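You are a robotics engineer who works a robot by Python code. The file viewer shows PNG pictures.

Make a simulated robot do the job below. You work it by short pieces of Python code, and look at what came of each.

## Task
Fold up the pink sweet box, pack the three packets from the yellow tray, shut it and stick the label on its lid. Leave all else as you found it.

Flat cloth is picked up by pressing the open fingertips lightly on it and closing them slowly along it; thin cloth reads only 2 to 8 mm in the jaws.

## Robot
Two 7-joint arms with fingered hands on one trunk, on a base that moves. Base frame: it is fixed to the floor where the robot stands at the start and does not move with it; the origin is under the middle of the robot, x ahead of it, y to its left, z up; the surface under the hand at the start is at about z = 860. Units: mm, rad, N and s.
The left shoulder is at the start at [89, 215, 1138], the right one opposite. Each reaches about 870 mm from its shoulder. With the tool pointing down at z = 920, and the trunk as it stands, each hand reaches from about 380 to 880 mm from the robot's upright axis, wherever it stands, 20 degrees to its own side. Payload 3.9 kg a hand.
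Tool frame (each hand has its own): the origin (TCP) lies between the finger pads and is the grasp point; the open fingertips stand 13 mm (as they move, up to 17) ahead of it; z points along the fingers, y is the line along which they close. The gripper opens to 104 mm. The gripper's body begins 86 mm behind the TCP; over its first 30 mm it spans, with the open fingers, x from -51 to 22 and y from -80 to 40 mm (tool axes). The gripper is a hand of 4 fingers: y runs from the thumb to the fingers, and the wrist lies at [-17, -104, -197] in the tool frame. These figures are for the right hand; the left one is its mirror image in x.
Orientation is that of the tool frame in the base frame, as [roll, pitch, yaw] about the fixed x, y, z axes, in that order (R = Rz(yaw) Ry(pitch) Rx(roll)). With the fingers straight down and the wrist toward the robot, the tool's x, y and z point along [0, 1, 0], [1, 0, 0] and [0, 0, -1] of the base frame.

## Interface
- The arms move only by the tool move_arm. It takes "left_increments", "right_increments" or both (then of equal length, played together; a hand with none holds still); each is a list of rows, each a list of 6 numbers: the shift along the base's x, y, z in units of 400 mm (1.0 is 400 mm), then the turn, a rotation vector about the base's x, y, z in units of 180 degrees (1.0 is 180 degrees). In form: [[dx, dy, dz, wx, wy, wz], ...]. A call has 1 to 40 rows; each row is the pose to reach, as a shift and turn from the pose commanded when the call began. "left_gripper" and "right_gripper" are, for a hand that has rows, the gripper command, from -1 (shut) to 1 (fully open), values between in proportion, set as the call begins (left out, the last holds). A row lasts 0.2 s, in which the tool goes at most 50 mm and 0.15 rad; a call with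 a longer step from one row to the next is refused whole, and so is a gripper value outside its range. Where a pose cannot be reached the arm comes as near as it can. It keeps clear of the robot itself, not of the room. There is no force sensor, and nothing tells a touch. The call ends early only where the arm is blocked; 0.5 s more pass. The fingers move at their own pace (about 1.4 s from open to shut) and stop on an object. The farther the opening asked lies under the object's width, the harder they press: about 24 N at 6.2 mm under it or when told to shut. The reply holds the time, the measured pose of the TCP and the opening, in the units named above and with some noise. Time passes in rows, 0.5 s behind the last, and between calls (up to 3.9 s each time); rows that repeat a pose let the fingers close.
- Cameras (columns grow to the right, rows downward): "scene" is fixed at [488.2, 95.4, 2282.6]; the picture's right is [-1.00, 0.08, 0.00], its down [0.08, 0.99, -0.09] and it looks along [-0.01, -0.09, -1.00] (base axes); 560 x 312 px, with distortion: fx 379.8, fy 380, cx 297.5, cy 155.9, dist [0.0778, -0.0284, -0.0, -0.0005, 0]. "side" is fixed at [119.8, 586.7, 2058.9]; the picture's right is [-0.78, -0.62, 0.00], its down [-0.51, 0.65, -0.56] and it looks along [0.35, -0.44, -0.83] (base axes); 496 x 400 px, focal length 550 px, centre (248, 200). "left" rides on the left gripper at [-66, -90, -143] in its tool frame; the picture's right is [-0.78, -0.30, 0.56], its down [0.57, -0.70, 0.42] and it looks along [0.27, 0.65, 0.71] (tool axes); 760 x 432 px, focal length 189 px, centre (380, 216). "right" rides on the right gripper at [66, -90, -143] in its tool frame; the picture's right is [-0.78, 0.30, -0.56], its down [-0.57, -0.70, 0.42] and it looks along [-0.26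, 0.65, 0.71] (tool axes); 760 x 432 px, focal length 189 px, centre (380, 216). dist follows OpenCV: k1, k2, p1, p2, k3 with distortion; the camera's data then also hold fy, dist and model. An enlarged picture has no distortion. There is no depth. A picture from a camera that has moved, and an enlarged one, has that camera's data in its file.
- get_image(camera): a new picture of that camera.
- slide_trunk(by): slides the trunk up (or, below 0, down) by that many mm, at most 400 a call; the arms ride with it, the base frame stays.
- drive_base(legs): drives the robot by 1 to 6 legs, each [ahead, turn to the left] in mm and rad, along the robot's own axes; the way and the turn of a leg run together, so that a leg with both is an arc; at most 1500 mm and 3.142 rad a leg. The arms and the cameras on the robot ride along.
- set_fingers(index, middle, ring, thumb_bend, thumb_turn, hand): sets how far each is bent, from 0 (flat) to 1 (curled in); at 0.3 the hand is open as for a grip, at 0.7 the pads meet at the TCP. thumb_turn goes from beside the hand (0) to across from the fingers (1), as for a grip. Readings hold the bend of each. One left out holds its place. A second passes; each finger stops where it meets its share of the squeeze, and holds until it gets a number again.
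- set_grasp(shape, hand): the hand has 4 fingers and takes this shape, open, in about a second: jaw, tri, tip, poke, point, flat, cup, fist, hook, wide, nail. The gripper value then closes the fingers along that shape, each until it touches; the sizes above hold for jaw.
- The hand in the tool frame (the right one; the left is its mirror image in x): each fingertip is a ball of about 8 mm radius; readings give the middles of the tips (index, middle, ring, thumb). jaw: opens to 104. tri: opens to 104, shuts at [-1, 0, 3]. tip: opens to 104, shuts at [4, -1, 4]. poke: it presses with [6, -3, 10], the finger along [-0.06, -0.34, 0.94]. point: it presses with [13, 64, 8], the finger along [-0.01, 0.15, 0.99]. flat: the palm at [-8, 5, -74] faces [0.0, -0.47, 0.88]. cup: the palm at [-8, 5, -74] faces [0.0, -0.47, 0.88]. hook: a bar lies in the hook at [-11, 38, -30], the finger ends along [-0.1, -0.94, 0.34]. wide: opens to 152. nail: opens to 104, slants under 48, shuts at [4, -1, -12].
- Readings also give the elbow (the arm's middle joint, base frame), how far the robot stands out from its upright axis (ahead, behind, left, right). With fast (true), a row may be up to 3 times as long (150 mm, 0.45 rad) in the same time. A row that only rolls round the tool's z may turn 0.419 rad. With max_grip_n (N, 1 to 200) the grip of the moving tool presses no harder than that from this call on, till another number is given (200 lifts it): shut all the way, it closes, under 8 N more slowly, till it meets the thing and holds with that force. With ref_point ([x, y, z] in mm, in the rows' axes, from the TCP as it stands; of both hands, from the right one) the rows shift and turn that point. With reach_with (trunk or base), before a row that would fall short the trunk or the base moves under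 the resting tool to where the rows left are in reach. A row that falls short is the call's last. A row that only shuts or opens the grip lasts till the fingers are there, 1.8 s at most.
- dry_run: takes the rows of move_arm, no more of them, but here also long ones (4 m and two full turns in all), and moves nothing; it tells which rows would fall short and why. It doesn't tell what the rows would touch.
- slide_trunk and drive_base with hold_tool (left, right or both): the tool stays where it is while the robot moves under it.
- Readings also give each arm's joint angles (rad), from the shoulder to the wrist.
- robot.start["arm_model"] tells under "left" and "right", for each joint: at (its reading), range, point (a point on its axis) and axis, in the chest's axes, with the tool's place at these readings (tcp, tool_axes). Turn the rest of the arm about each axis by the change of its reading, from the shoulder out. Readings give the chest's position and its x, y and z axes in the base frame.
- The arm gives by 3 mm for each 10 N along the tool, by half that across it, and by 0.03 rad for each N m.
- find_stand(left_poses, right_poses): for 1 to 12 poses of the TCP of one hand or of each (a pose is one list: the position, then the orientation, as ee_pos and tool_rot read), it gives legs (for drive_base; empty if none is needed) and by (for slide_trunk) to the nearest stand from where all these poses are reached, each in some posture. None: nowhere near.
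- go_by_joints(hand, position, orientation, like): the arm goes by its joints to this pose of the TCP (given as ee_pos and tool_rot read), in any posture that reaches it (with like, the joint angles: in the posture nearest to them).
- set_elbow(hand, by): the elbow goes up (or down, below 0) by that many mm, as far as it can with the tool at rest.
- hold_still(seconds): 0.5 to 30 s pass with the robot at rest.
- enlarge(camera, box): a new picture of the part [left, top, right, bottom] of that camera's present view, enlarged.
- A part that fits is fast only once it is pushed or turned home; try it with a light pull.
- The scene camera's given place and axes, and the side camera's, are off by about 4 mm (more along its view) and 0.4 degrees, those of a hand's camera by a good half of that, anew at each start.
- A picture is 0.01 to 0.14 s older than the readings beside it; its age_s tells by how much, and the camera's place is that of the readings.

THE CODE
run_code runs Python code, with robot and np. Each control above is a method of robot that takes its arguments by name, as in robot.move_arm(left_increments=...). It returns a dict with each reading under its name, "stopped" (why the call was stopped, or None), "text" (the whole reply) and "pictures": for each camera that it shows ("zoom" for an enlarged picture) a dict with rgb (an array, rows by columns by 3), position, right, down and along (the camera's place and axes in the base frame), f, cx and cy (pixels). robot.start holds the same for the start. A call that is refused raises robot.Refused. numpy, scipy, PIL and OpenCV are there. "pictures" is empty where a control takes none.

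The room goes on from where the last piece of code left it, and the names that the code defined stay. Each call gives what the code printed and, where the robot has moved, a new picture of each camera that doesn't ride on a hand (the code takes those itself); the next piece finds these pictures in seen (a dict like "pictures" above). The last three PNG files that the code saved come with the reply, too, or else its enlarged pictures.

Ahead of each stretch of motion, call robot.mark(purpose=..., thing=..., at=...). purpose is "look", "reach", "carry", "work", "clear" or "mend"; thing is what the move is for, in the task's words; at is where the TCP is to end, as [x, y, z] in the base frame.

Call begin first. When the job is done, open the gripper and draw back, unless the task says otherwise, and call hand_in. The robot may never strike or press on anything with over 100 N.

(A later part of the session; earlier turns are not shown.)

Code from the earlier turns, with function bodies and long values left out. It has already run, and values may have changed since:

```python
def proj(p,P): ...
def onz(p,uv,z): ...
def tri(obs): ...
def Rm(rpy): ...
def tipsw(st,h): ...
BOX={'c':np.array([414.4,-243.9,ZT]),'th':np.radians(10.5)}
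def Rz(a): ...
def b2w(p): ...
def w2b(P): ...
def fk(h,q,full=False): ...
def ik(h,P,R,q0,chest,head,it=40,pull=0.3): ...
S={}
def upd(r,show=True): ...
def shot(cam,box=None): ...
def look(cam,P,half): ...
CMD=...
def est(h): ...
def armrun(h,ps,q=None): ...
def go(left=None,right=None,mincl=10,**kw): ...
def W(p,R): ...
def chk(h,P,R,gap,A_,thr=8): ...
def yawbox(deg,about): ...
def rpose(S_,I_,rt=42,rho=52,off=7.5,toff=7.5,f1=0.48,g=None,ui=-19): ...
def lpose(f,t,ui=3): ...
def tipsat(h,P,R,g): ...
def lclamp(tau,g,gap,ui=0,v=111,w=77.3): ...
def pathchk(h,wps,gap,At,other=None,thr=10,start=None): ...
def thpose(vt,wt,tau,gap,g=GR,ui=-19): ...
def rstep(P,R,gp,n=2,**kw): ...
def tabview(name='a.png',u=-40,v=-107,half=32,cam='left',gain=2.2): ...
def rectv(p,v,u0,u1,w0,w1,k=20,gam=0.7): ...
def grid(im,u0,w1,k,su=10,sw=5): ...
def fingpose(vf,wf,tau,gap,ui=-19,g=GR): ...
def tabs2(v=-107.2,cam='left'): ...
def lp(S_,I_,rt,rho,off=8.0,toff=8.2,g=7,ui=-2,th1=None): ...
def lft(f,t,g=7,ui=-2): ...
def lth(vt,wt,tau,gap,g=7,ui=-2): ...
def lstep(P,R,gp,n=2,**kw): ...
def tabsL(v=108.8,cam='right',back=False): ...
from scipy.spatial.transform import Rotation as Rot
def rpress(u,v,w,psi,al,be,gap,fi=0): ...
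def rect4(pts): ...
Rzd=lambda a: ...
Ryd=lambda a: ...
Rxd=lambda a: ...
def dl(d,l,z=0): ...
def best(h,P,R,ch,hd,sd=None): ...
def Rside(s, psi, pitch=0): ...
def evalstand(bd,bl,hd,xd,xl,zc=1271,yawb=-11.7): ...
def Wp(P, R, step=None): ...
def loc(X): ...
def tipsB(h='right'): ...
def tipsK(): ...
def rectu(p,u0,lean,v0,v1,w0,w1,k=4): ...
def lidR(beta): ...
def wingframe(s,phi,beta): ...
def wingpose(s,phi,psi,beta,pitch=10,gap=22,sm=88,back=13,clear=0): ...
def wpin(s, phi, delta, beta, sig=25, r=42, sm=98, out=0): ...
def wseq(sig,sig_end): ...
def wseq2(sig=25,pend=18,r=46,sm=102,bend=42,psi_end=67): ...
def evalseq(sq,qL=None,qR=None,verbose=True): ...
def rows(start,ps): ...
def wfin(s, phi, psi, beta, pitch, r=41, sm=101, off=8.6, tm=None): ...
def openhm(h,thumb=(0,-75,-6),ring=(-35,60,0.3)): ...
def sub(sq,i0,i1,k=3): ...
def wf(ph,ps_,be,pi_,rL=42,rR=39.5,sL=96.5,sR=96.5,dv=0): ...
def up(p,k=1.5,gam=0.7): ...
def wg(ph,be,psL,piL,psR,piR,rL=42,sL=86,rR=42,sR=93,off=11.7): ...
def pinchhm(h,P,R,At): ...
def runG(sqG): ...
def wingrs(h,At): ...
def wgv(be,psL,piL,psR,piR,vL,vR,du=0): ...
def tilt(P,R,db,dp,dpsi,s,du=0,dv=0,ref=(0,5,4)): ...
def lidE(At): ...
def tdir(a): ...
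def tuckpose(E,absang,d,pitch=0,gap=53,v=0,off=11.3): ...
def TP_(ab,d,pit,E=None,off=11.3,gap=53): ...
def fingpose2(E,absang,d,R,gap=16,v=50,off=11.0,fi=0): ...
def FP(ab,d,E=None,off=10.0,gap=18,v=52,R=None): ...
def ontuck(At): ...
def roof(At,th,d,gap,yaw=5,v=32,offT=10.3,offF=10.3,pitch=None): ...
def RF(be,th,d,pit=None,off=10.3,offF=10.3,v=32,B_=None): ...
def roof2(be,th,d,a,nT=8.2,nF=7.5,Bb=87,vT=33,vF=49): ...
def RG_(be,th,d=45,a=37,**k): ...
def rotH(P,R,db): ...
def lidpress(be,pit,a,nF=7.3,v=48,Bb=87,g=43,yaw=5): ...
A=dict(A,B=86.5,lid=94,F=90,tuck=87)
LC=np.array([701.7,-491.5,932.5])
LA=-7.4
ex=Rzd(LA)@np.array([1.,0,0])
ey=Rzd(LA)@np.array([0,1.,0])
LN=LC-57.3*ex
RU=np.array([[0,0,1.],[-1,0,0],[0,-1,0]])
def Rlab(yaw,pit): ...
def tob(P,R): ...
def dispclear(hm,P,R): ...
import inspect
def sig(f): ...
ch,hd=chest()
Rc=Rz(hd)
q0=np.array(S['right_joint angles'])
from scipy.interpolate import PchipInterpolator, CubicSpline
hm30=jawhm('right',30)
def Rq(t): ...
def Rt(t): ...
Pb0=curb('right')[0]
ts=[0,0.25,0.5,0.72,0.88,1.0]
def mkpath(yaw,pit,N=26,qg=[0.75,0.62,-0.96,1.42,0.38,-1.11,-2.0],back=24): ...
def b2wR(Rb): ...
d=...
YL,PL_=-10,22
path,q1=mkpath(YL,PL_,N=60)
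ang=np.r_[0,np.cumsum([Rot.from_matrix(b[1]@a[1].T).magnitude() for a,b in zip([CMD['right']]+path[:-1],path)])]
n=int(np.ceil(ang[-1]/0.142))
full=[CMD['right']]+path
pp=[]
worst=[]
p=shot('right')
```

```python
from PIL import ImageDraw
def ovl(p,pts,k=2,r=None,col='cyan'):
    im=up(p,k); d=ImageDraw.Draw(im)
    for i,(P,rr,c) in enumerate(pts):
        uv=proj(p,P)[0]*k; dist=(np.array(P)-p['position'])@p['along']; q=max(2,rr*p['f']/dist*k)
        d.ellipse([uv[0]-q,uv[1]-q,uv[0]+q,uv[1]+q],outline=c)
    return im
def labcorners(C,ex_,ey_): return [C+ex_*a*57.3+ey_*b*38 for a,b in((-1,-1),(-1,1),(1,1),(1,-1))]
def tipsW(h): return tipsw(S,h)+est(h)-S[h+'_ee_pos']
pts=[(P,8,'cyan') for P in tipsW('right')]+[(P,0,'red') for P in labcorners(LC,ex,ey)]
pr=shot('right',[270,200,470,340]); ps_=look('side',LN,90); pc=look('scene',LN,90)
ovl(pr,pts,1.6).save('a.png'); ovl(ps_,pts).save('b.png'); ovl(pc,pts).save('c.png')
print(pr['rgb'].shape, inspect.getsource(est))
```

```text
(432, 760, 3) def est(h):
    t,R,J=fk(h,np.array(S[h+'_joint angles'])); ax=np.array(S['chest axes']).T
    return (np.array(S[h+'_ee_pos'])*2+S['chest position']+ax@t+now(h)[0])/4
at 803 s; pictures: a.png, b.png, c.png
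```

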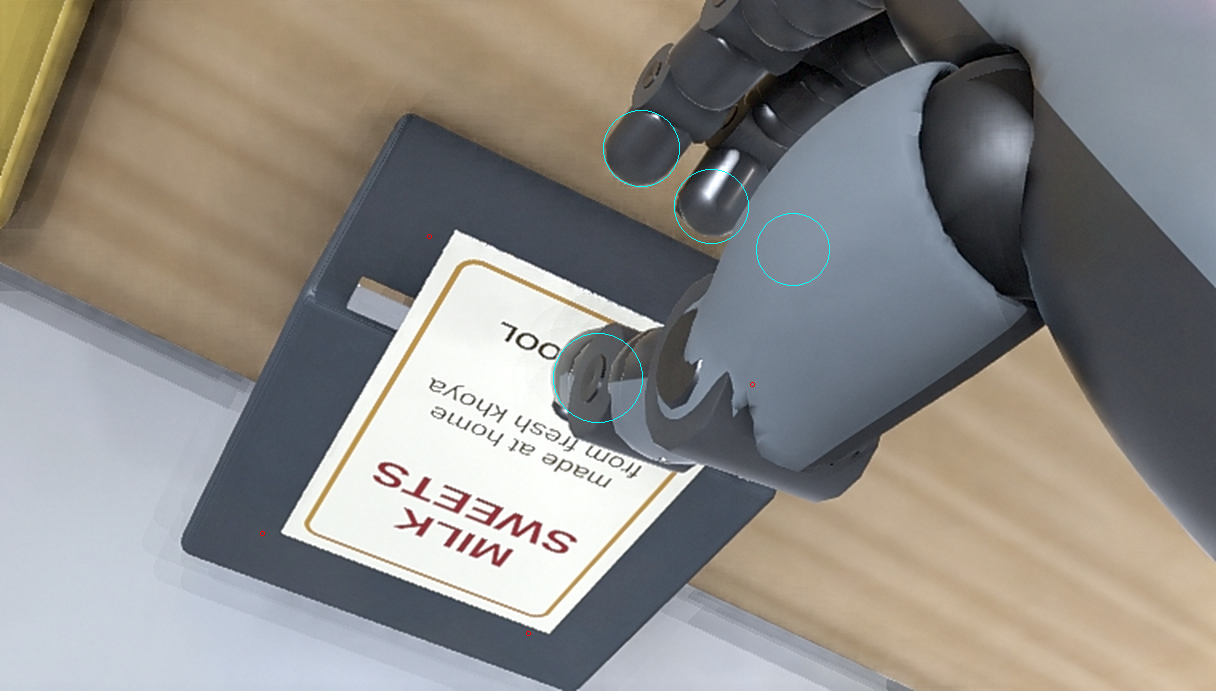

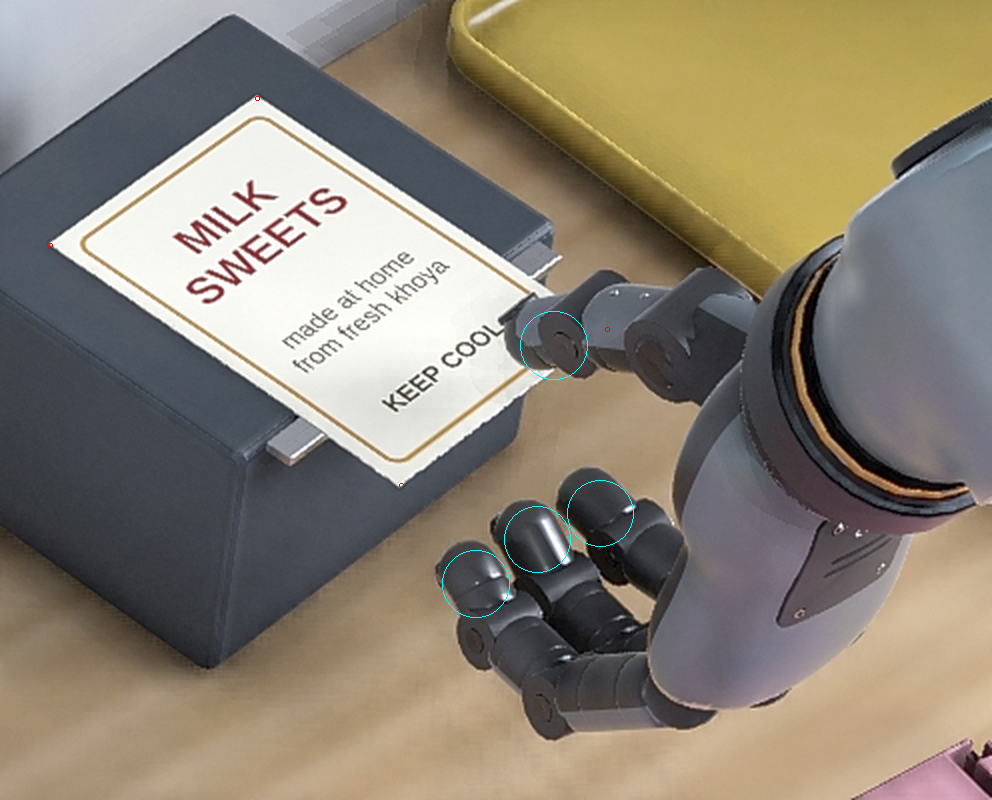

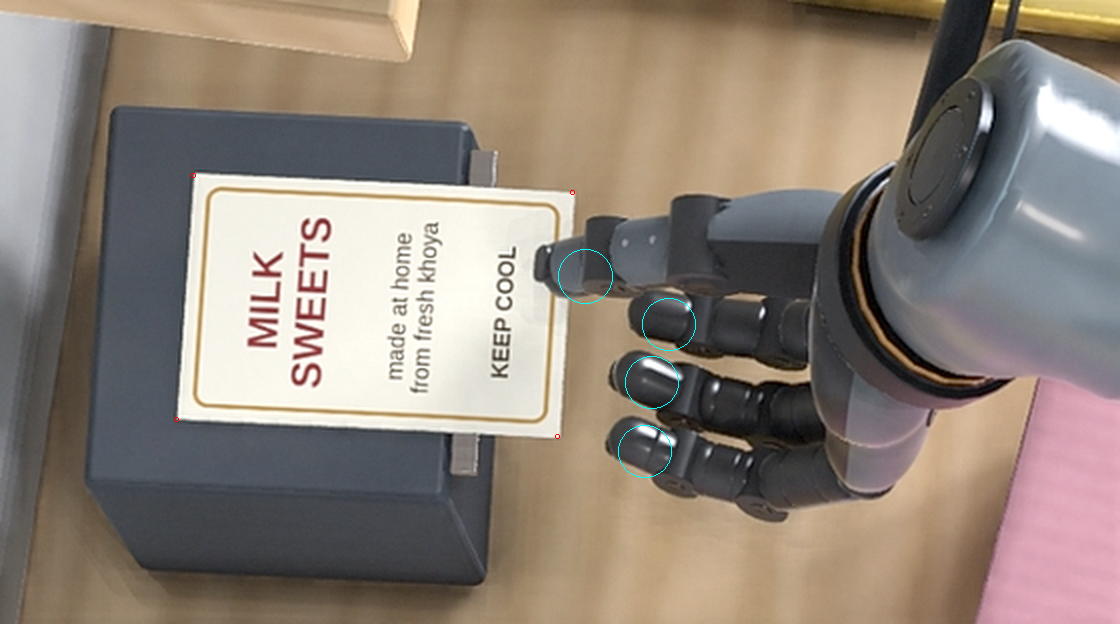

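```python
from scipy.optimize import least_squares
obs={0:(455,231),3:(282,534),2:(551,633)}
def linedist(p,Pa,Pb_,uv):
    a=proj(p,Pa)[0]; b=proj(p,Pb_)[0]; d=(b-a)/np.linalg.norm(b-a); return d[0]*(uv[1]-a[1])-d[1]*(uv[0]-a[0])
def res(x):
    C=LC+x[:3]; a=np.radians(LA+x[3]); e1=np.array([np.cos(a),np.sin(a),0]); e2=np.array([-np.sin(a),np.cos(a),0]); c=labcorners(C,e1,e2)
    r=[proj(pr,c[i])[0]-np.array(uv)/1.6 for i,uv in obs.items()]
    return np.r_[np.concatenate(r),linedist(pr,c[1],c[2],np.array([703,465])/1.6),linedist(pr,c[0],c[1],np.array([660,324])/1.6)]
s=least_squares(res,np.zeros(4)); print(s.x.round(2),s.fun.round(1), (s.x[:3]@ex).round(1),(s.x[:3]@ey).round(1))
print('cam',pr['position'],'tcp est',est('right'),S['right_ee_pos'],CMD['right'][0])
# tips triangulated in the fixed cameras
for nm,uvs,uvc in (('index',(590,500),(657,318)),('middle',(531,533),(641,377)),('ring',(470,574),(637,445))):
    print(nm,tri([(ps_,np.array(uvs)/2),(pc,np.array(uvc)/2)]))
print(tipsW('right').round(1))
```

```text
[-4.94  4.68  1.22  0.32] [-0.3 -0.2  0.4 -0.4 -0.2  0.3  0.3 -0.1] -5.5 4.0
cam [ 507.93 -515.06 1076.14] tcp est [ 623.91 -480.1   936.38] [624.2, -480.3, 936.8] [ 628.39 -481.41  938.81]
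index (array([ 619.7 , -488.57,  913.43]), array([0.43, 0.43]))
middle (array([ 625.68, -471.19,  912.16]), array([0.02, 0.02]))
ring (array([ 628.48, -448.92,  914.2 ]), array([0.36, 0.36]))
[[ 616.  -487.1  912.2]
 [ 622.2 -468.3  914.4]
 [ 625.9 -447.   914. ]
 [ 635.1 -484.1  958.1]]
at 803 s; pictures: none, as the robot has not moved
```

```python
LN2=LN-4.2*ex+3*ey+[0,0,0.7]
Rp=Rlab(-9,13); Pp=LN2+ex*12-Rp@np.array([0,0,3.5])-ey*2
errR=est('right')-CMD['right'][0]
Pc=Pp-errR
Pb,Rb=tob(Pp,Rp); print(Pb,chk('right',Pb,Rb,30,A,25),dispclear(hm30,Pp+4.2*ex,Rp))
robot.mark(purpose="reach",thing="label",at=[float(x) for x in Pp])
r=go(right=[Wp(Pc,Rp,8)],ang=0.06)
print(est('right')-Pp)
pts=[(P,8,'cyan') for P in tipsW('right')]
pr=shot('right',[270,200,470,340]); ps_=look('side',LN,90); pc=look('scene',LN,90)
ovl(pr,pts,1.6).save('a.png'); ovl(ps_,pts).save('b.png'); ovl(pc,pts).save('c.png')
```

```text
[226.74 -85.78  71.49] {} {'disp': ('middle3', 16.9), 'plate': ('ring3', 15.0), 'label': ('ring3', 13.3), 'table': ('ring1', 30.5)}
right arm over table 141 margin 0.87
t 804.5 rows 4
right tcp [228.2 -86.2  71.1] err [-3.2 -0.6 -2.8] [-0.   0.2  0.1] gap 30.9 tips [[226.7, -95.3, 46.3], [226.0, -75.5, 48.6], [222.4, -54.3, 47.7], [236.6, -86.2, 94.4]] q [ 1.07  0.72 -1.44  1.42  0.53 -1.07 -1.54]
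[ 1.24 -0.82 -0.41]
at 805 s; pictures: scene, side, a.png, b.png, c.png
```

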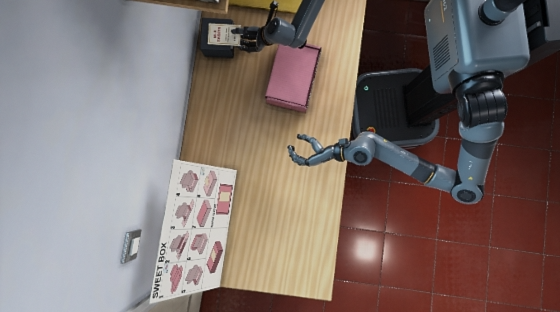

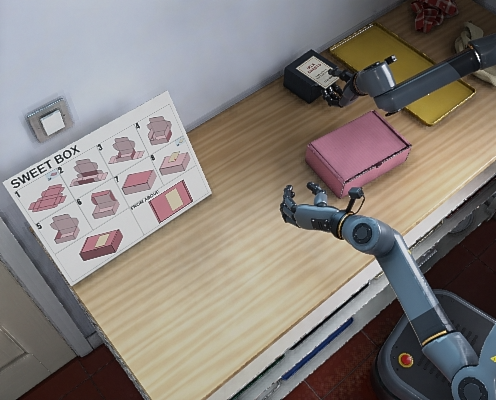

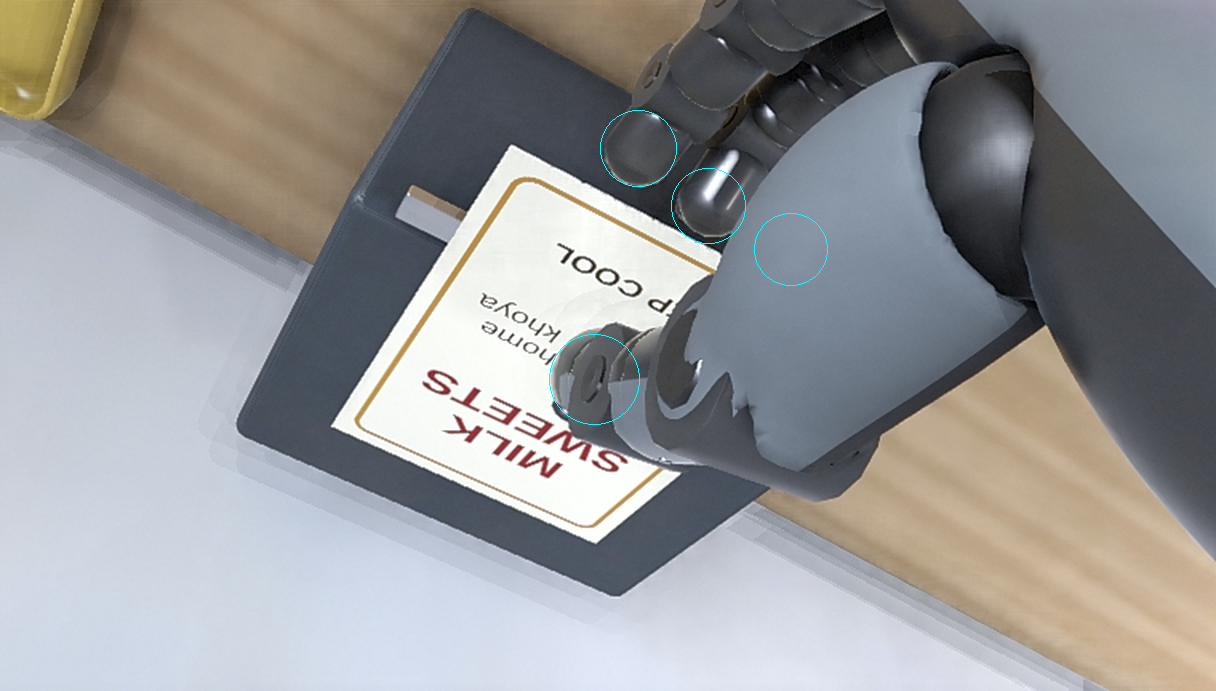

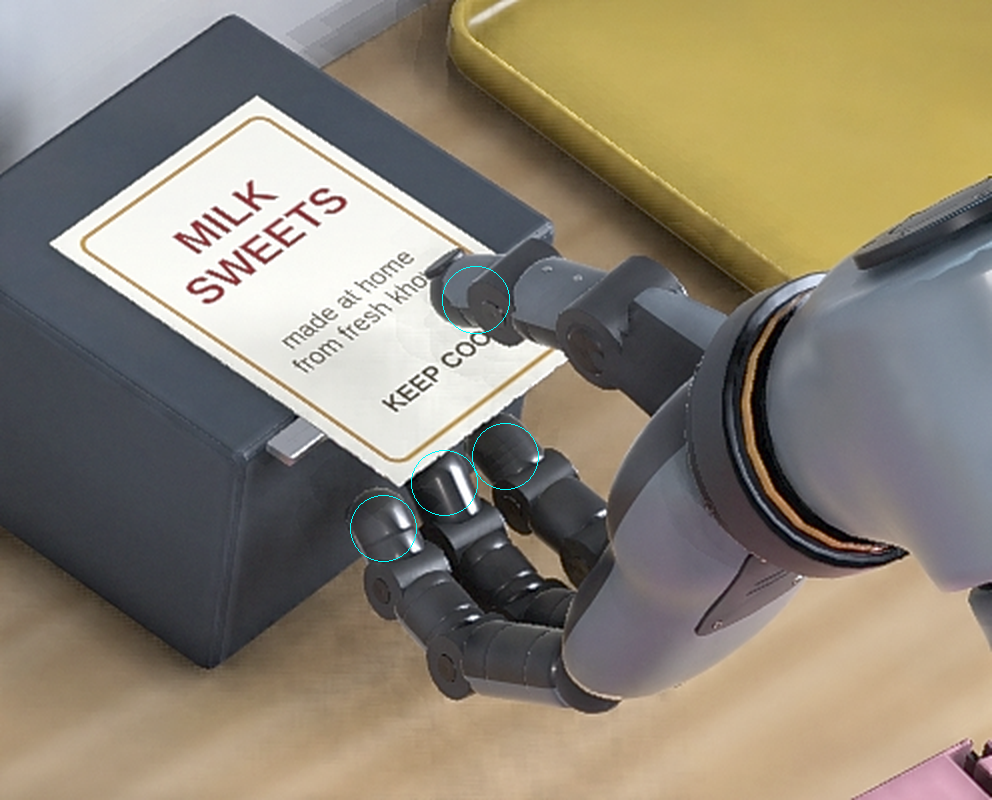

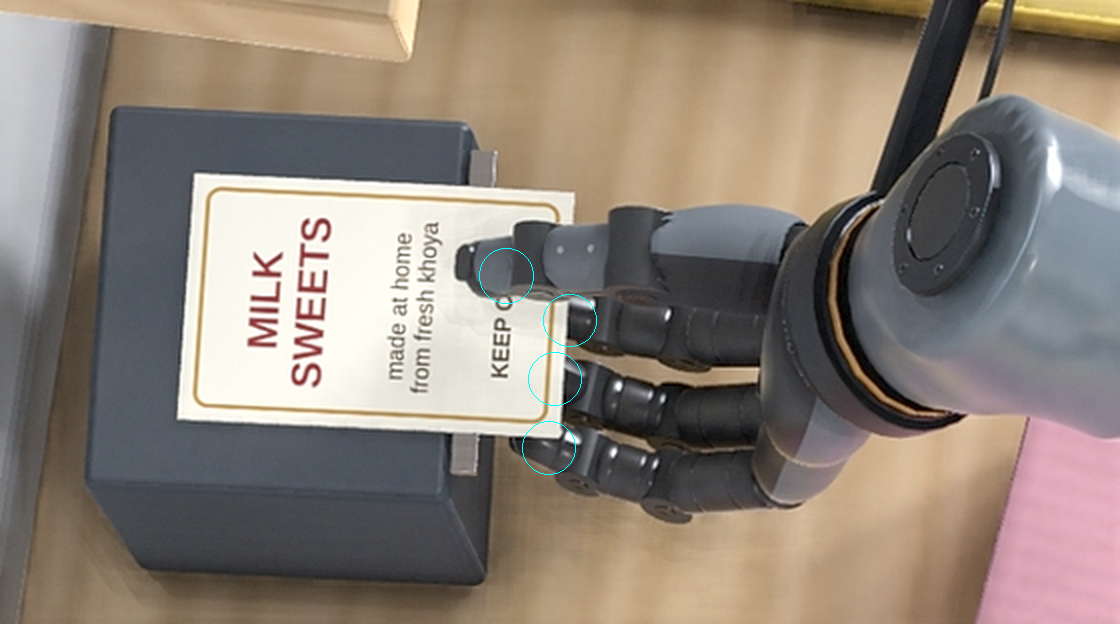

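```python
robot.mark(purpose="reach",thing="label",at=[float(x) for x in Pp])
P,R=CMD['right']
r=go(right=[Wp(P-ex*1.2+[0,0,0.5],R)],rg=0,hold=4)
pts=[(P,8,'cyan') for P in tipsW('right')]
pr=shot('right',[270,200,470,340]); ps_=look('side',LN,90); pc=look('scene',LN,90)
ovl(pr,pts,1.6).save('a.png'); ovl(ps_,pts).save('b.png'); ovl(pc,pts).save('c.png')
```

```text
right arm over table 142 margin 0.93
t 806.0 rows 5
right tcp [227.5 -87.   71.6] err [-2.8 -1.1 -2.8] [ 0.2 -0.1  0.1] gap 0.0 tips [[231.2, -93.2, 66.0], [229.4, -76.3, 64.9], [224.9, -56.7, 67.7], [232.6, -86.8, 79.8]] q [ 1.06  0.72 -1.44  1.43  0.52 -1.07 -1.53]
at 806 s; pictures: scene, side, a.png, b.png, c.png
```

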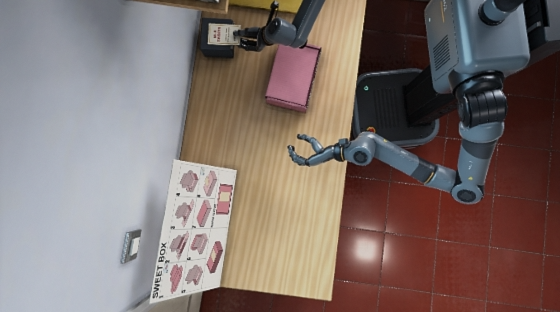

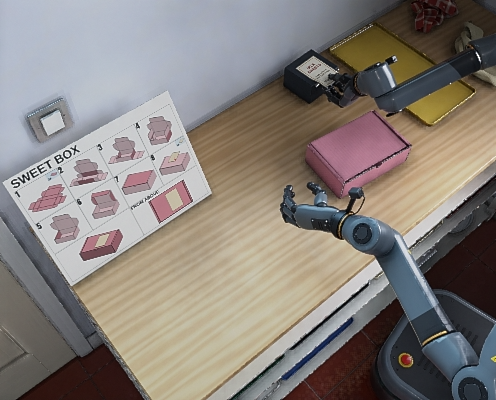

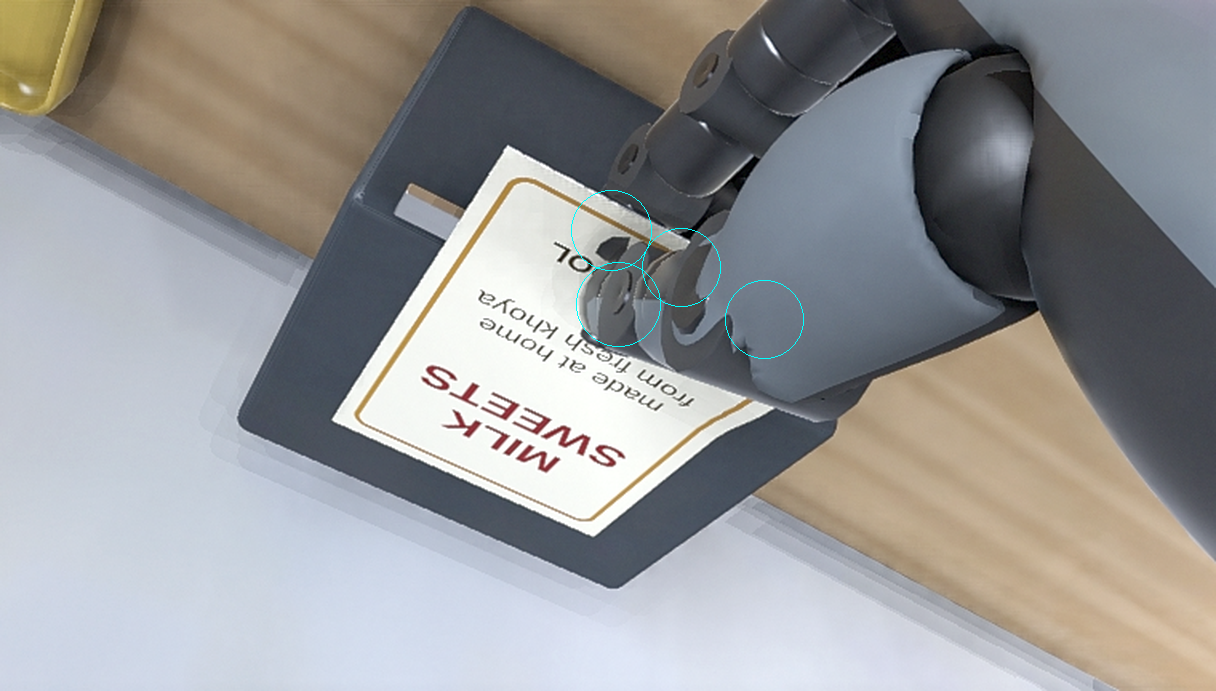

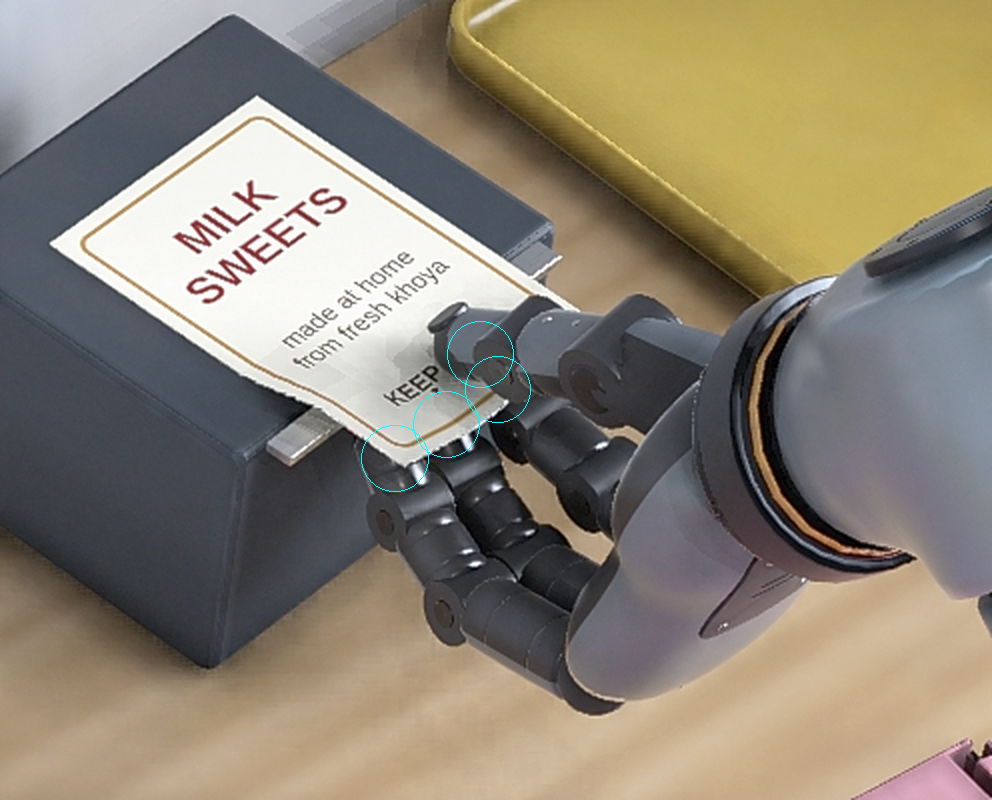

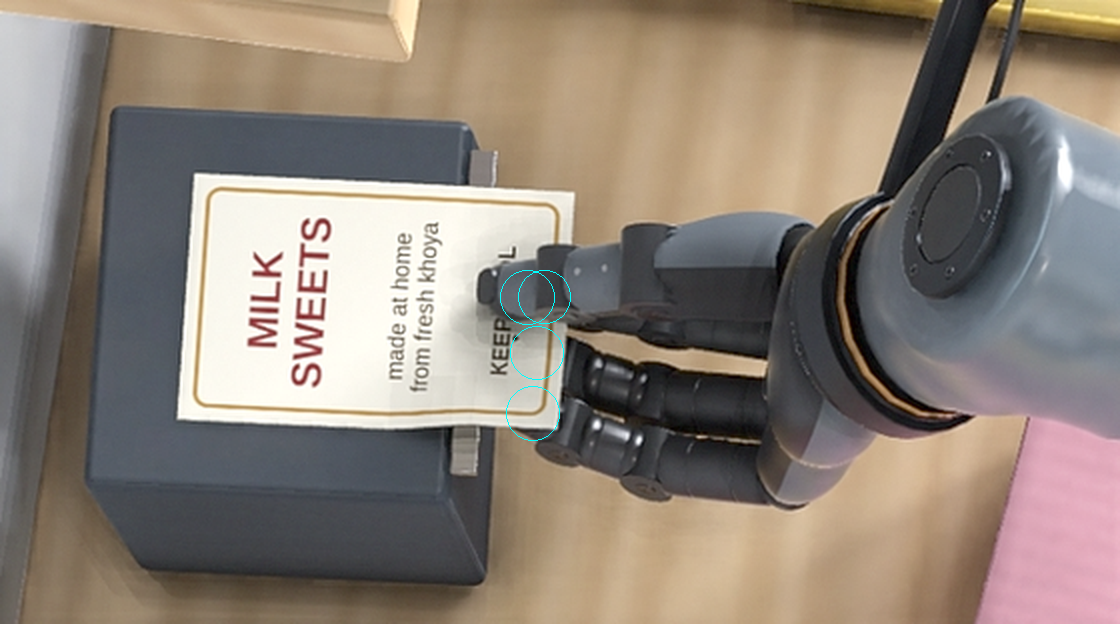

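```python
P,R=CMD['right']; P00=P.copy()
robot.mark(purpose="carry",thing="label",at=[float(x) for x in P+[0,0,26]+ex*2])
r=go(right=[Wp(P+[0,0,8]-ex*0.5,Rlab(-9,18),5),Wp(P+[0,0,17],Rlab(-9,23),6),Wp(P+[0,0,26]+ex*2.5,Rlab(-9,25),9)])
pr=shot('right',[270,200,470,340]); ps_=look('side',LN+[20,0,20],110); pc=look('scene',LN+[20,0,20],110); pl=look('left',LC,110)
up(pr,1.4).save('a.png'); up(ps_,2).save('b.png'); up(pl,1.4).save('c.png')
```

```text
right arm over table 155 margin 0.85
t 807.8 rows 6
right tcp [230.  -85.8  97.6] err [-2.6 -0.5 -2.8] [ 0.  -0.1  0. ] gap 0.0 tips [[231.9, -92.3, 92.8], [230.5, -75.2, 90.5], [227.8, -56.8, 101.1], [234.1, -84.6, 101.2]] q [ 1.15  0.73 -1.35  1.4   0.88 -1.16 -1.77]
at 808 s; pictures: scene, side, a.png, b.png, c.png
```

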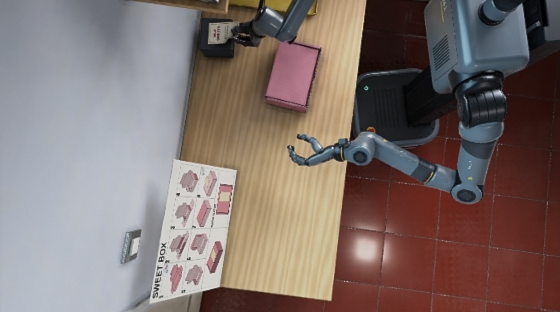

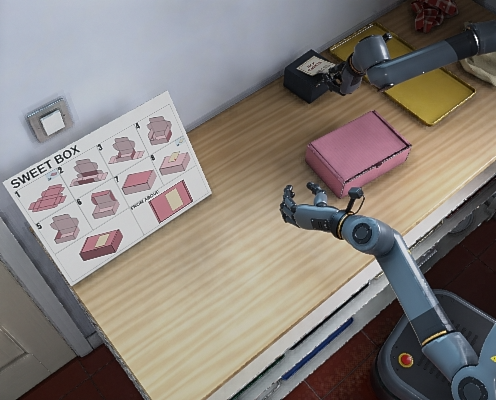

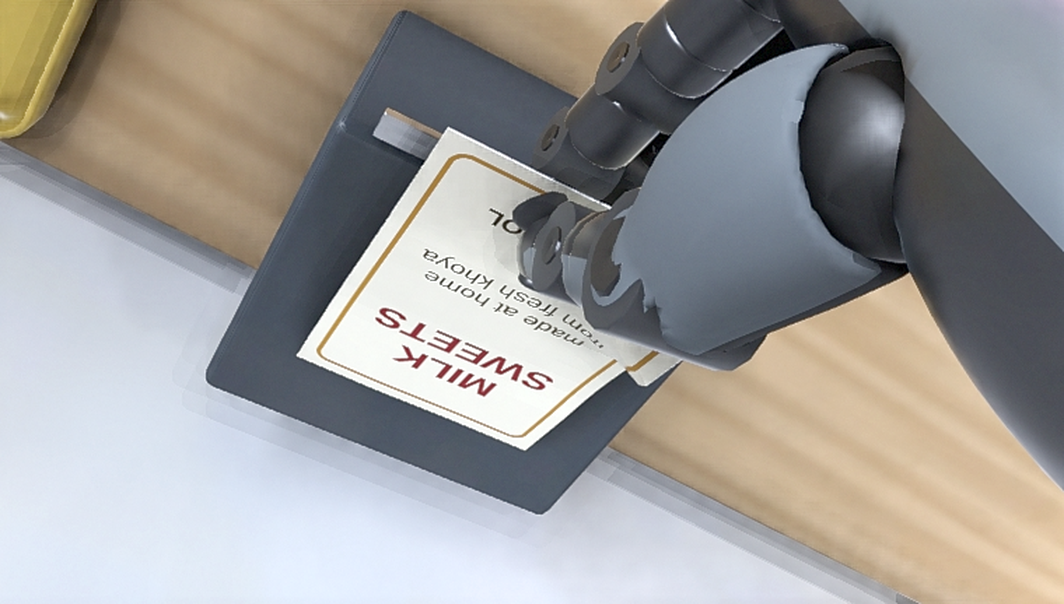

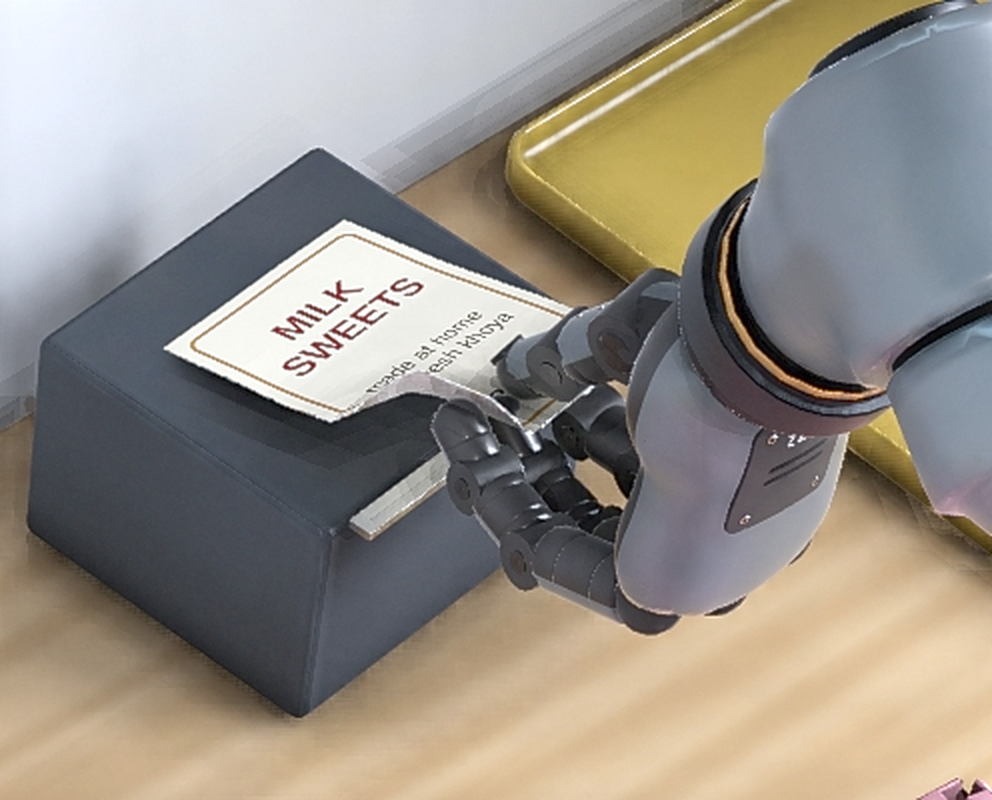

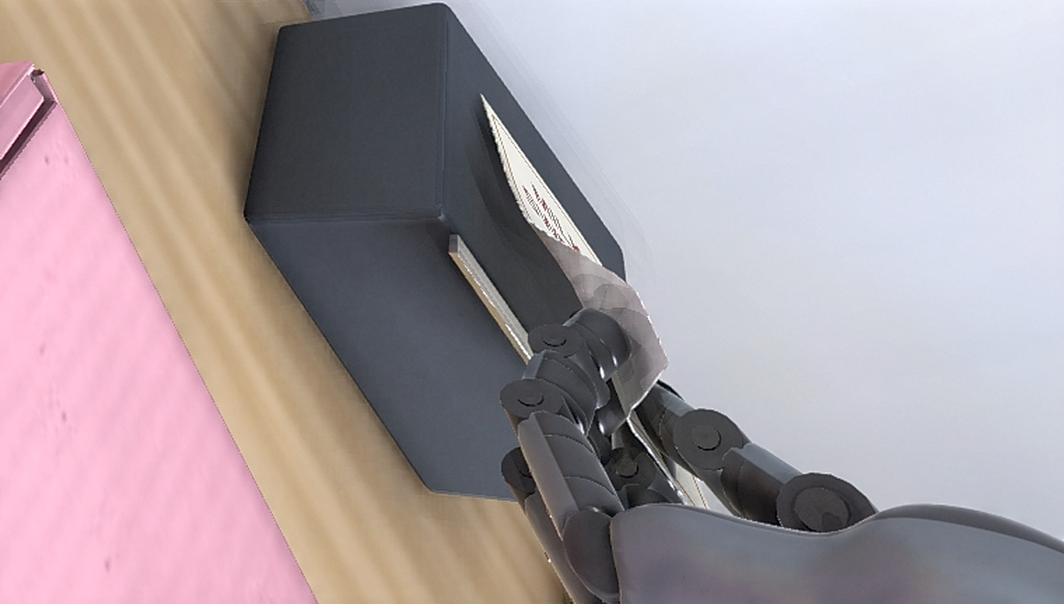

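```python
print({k:v for k,v in S.items() if k.startswith('right')})
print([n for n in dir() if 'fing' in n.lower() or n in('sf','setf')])
Rr=Rm(S['right_tool_rot']); print((tipsw(S,'right')-S['right_ee_pos'])@Rr)
print(onz(ps_,np.array([164,351])/2,932.5),onz(ps_,np.array([345,219])/2,932.5),labcorners(LC,ex,ey)[2:])
up(pc,2).save('a.png')
```

```text
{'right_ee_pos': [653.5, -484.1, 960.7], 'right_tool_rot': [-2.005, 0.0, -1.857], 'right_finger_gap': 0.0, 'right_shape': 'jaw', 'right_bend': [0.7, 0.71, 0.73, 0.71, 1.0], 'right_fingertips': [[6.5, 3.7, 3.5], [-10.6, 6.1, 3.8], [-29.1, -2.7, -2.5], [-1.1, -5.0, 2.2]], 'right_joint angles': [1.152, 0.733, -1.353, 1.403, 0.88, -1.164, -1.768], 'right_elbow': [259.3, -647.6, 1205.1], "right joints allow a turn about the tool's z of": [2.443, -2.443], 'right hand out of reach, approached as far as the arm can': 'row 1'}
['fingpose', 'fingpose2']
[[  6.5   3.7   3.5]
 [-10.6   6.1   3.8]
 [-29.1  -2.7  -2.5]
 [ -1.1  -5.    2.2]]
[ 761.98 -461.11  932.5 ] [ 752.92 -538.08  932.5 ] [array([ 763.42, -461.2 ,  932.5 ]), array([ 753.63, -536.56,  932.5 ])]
at 808 s; pictures: a.png
```

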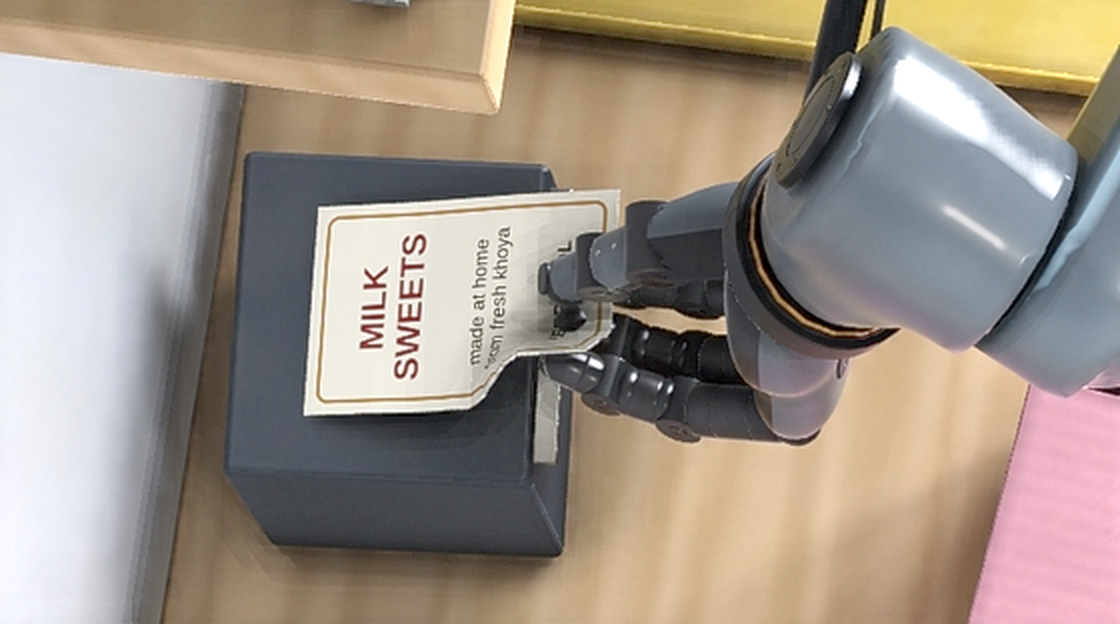

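```python
robot.mark(purpose="mend",thing="label",at=[float(x) for x in S['right_ee_pos']])
r=robot.set_fingers(ring=0.655,hand='right'); upd(r,False)
print(S['right_bend'],S['right_fingertips'],S['right_finger_gap'],r['stopped'])
pr=shot('right',[270,200,470,340]); ps_=look('side',LN+[20,0,20],110); pc=look('scene',LN+[20,0,20],110); pl=look('left',LC,110)
up(pr,1.4).save('a.png'); up(ps_,2).save('b.png'); up(pl,1.4).save('c.png')
```

```text
[0.7, 0.71, 0.67, 0.71, 1.0] [[6.5, 3.7, 3.5], [-10.6, 6.1, 3.8], [-31.3, 12.2, 0.4], [-1.1, -5.0, 2.2]] 0.0 None
at 809 s; pictures: scene, side, a.png, b.png, c.png
```

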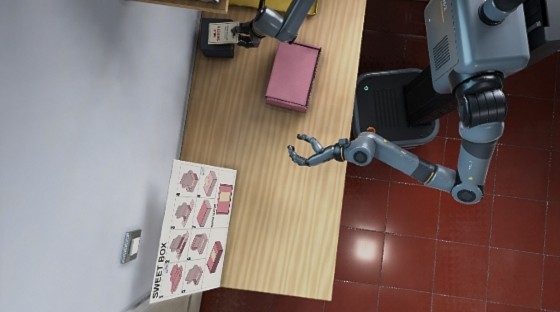

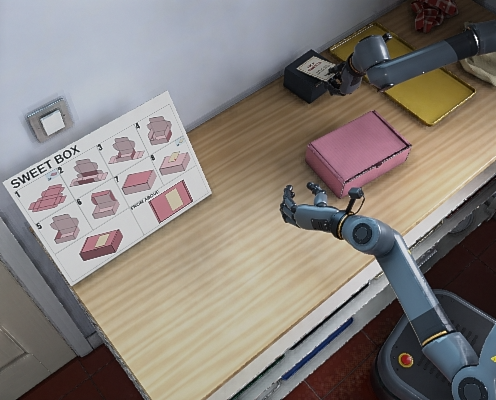

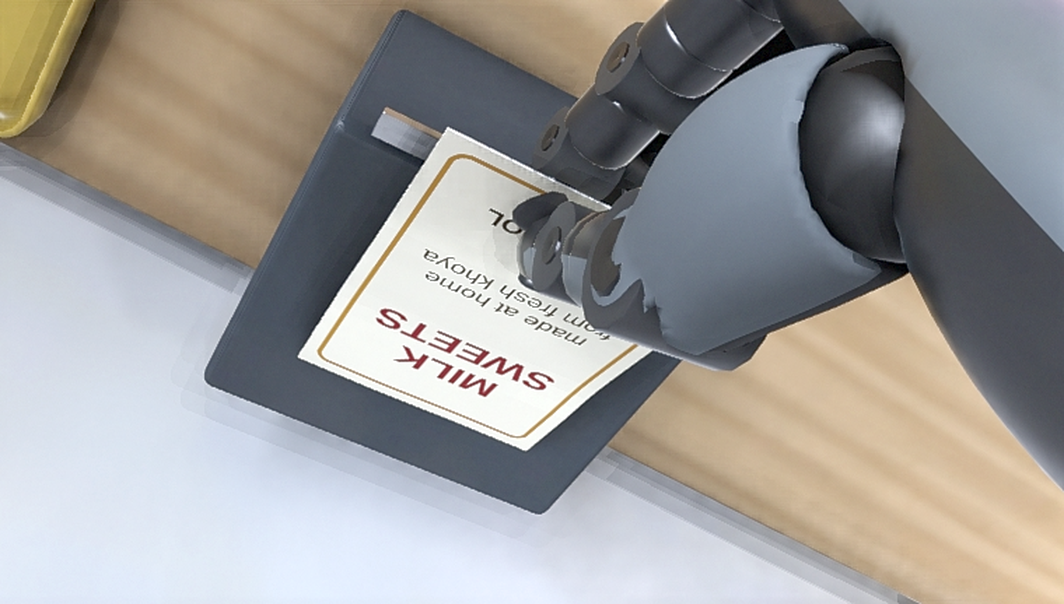

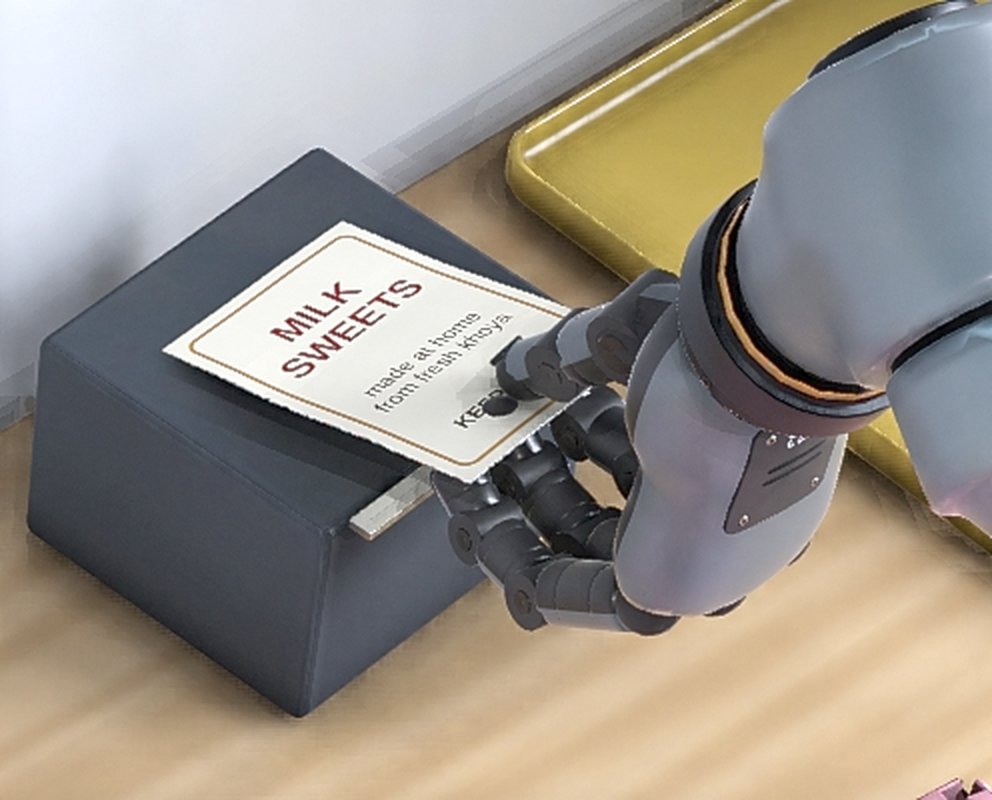

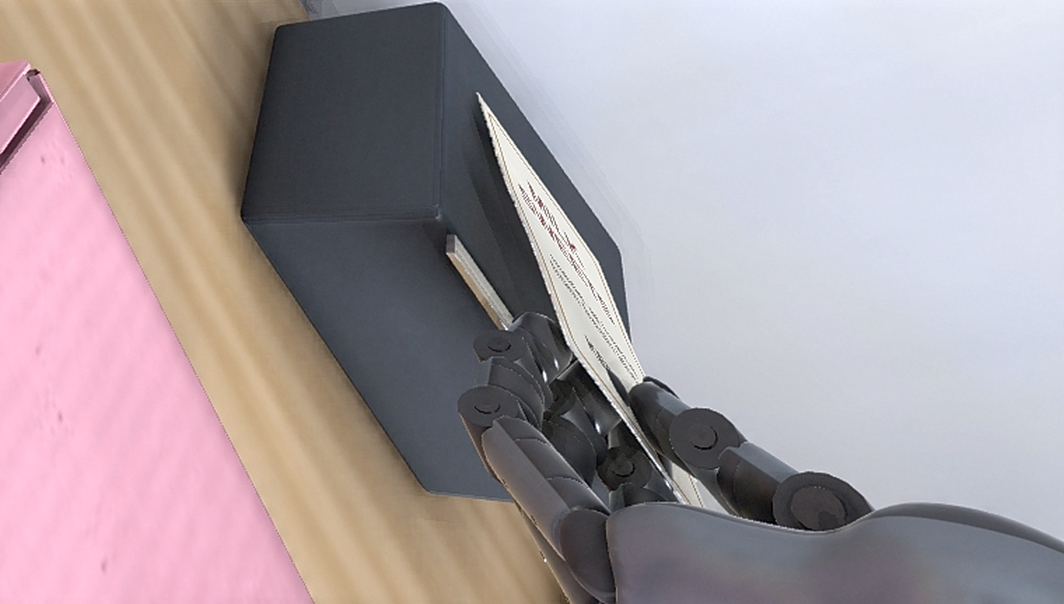

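```python
P,R=CMD['right']
Pt=P+[0,0,48]-ex*4
robot.mark(purpose="carry",thing="label",at=[float(x) for x in Pt])
r=go(right=[Wp(P+[0,0,14]+ex*4,Rlab(-10,25),8),Wp(P+[0,0,30]+ex*5,Rlab(-11,23),9),Wp(Pt,Rlab(-12,20),11)])
print(S['right_bend'],S['right_fingertips'])
pr=shot('right',[270,200,470,340]); ps_=look('side',LN+[30,0,45],120); pc=look('scene',LN+[20,0,40],120); pl=look('left',LC+[0,0,30],120)
up(pr,1.4).save('a.png'); up(ps_,2).save('b.png'); up(pl,1.4).save('c.png')
```

```text
right arm over table 218 margin 0.78
t 810.5 rows 6
right tcp [227.2 -87.5 146. ] err [-1.6 -1.4 -2.4] [ 0.2  0.  -0.3] gap 0.0 tips [[229.1, -94.1, 141.3], [228.9, -77.0, 139.0], [224.0, -56.1, 134.5], [231.0, -86.5, 150.0]] q [ 1.18  0.78 -1.33  1.52  0.81 -1.25 -1.66]
[0.7, 0.71, 0.67, 0.71, 1.0] [[6.5, 3.7, 3.5], [-10.6, 6.1, 3.8], [-31.3, 12.2, 0.4], [-1.1, -5.0, 2.2]]
at 810 s; pictures: scene, side, a.png, b.png, c.png
```

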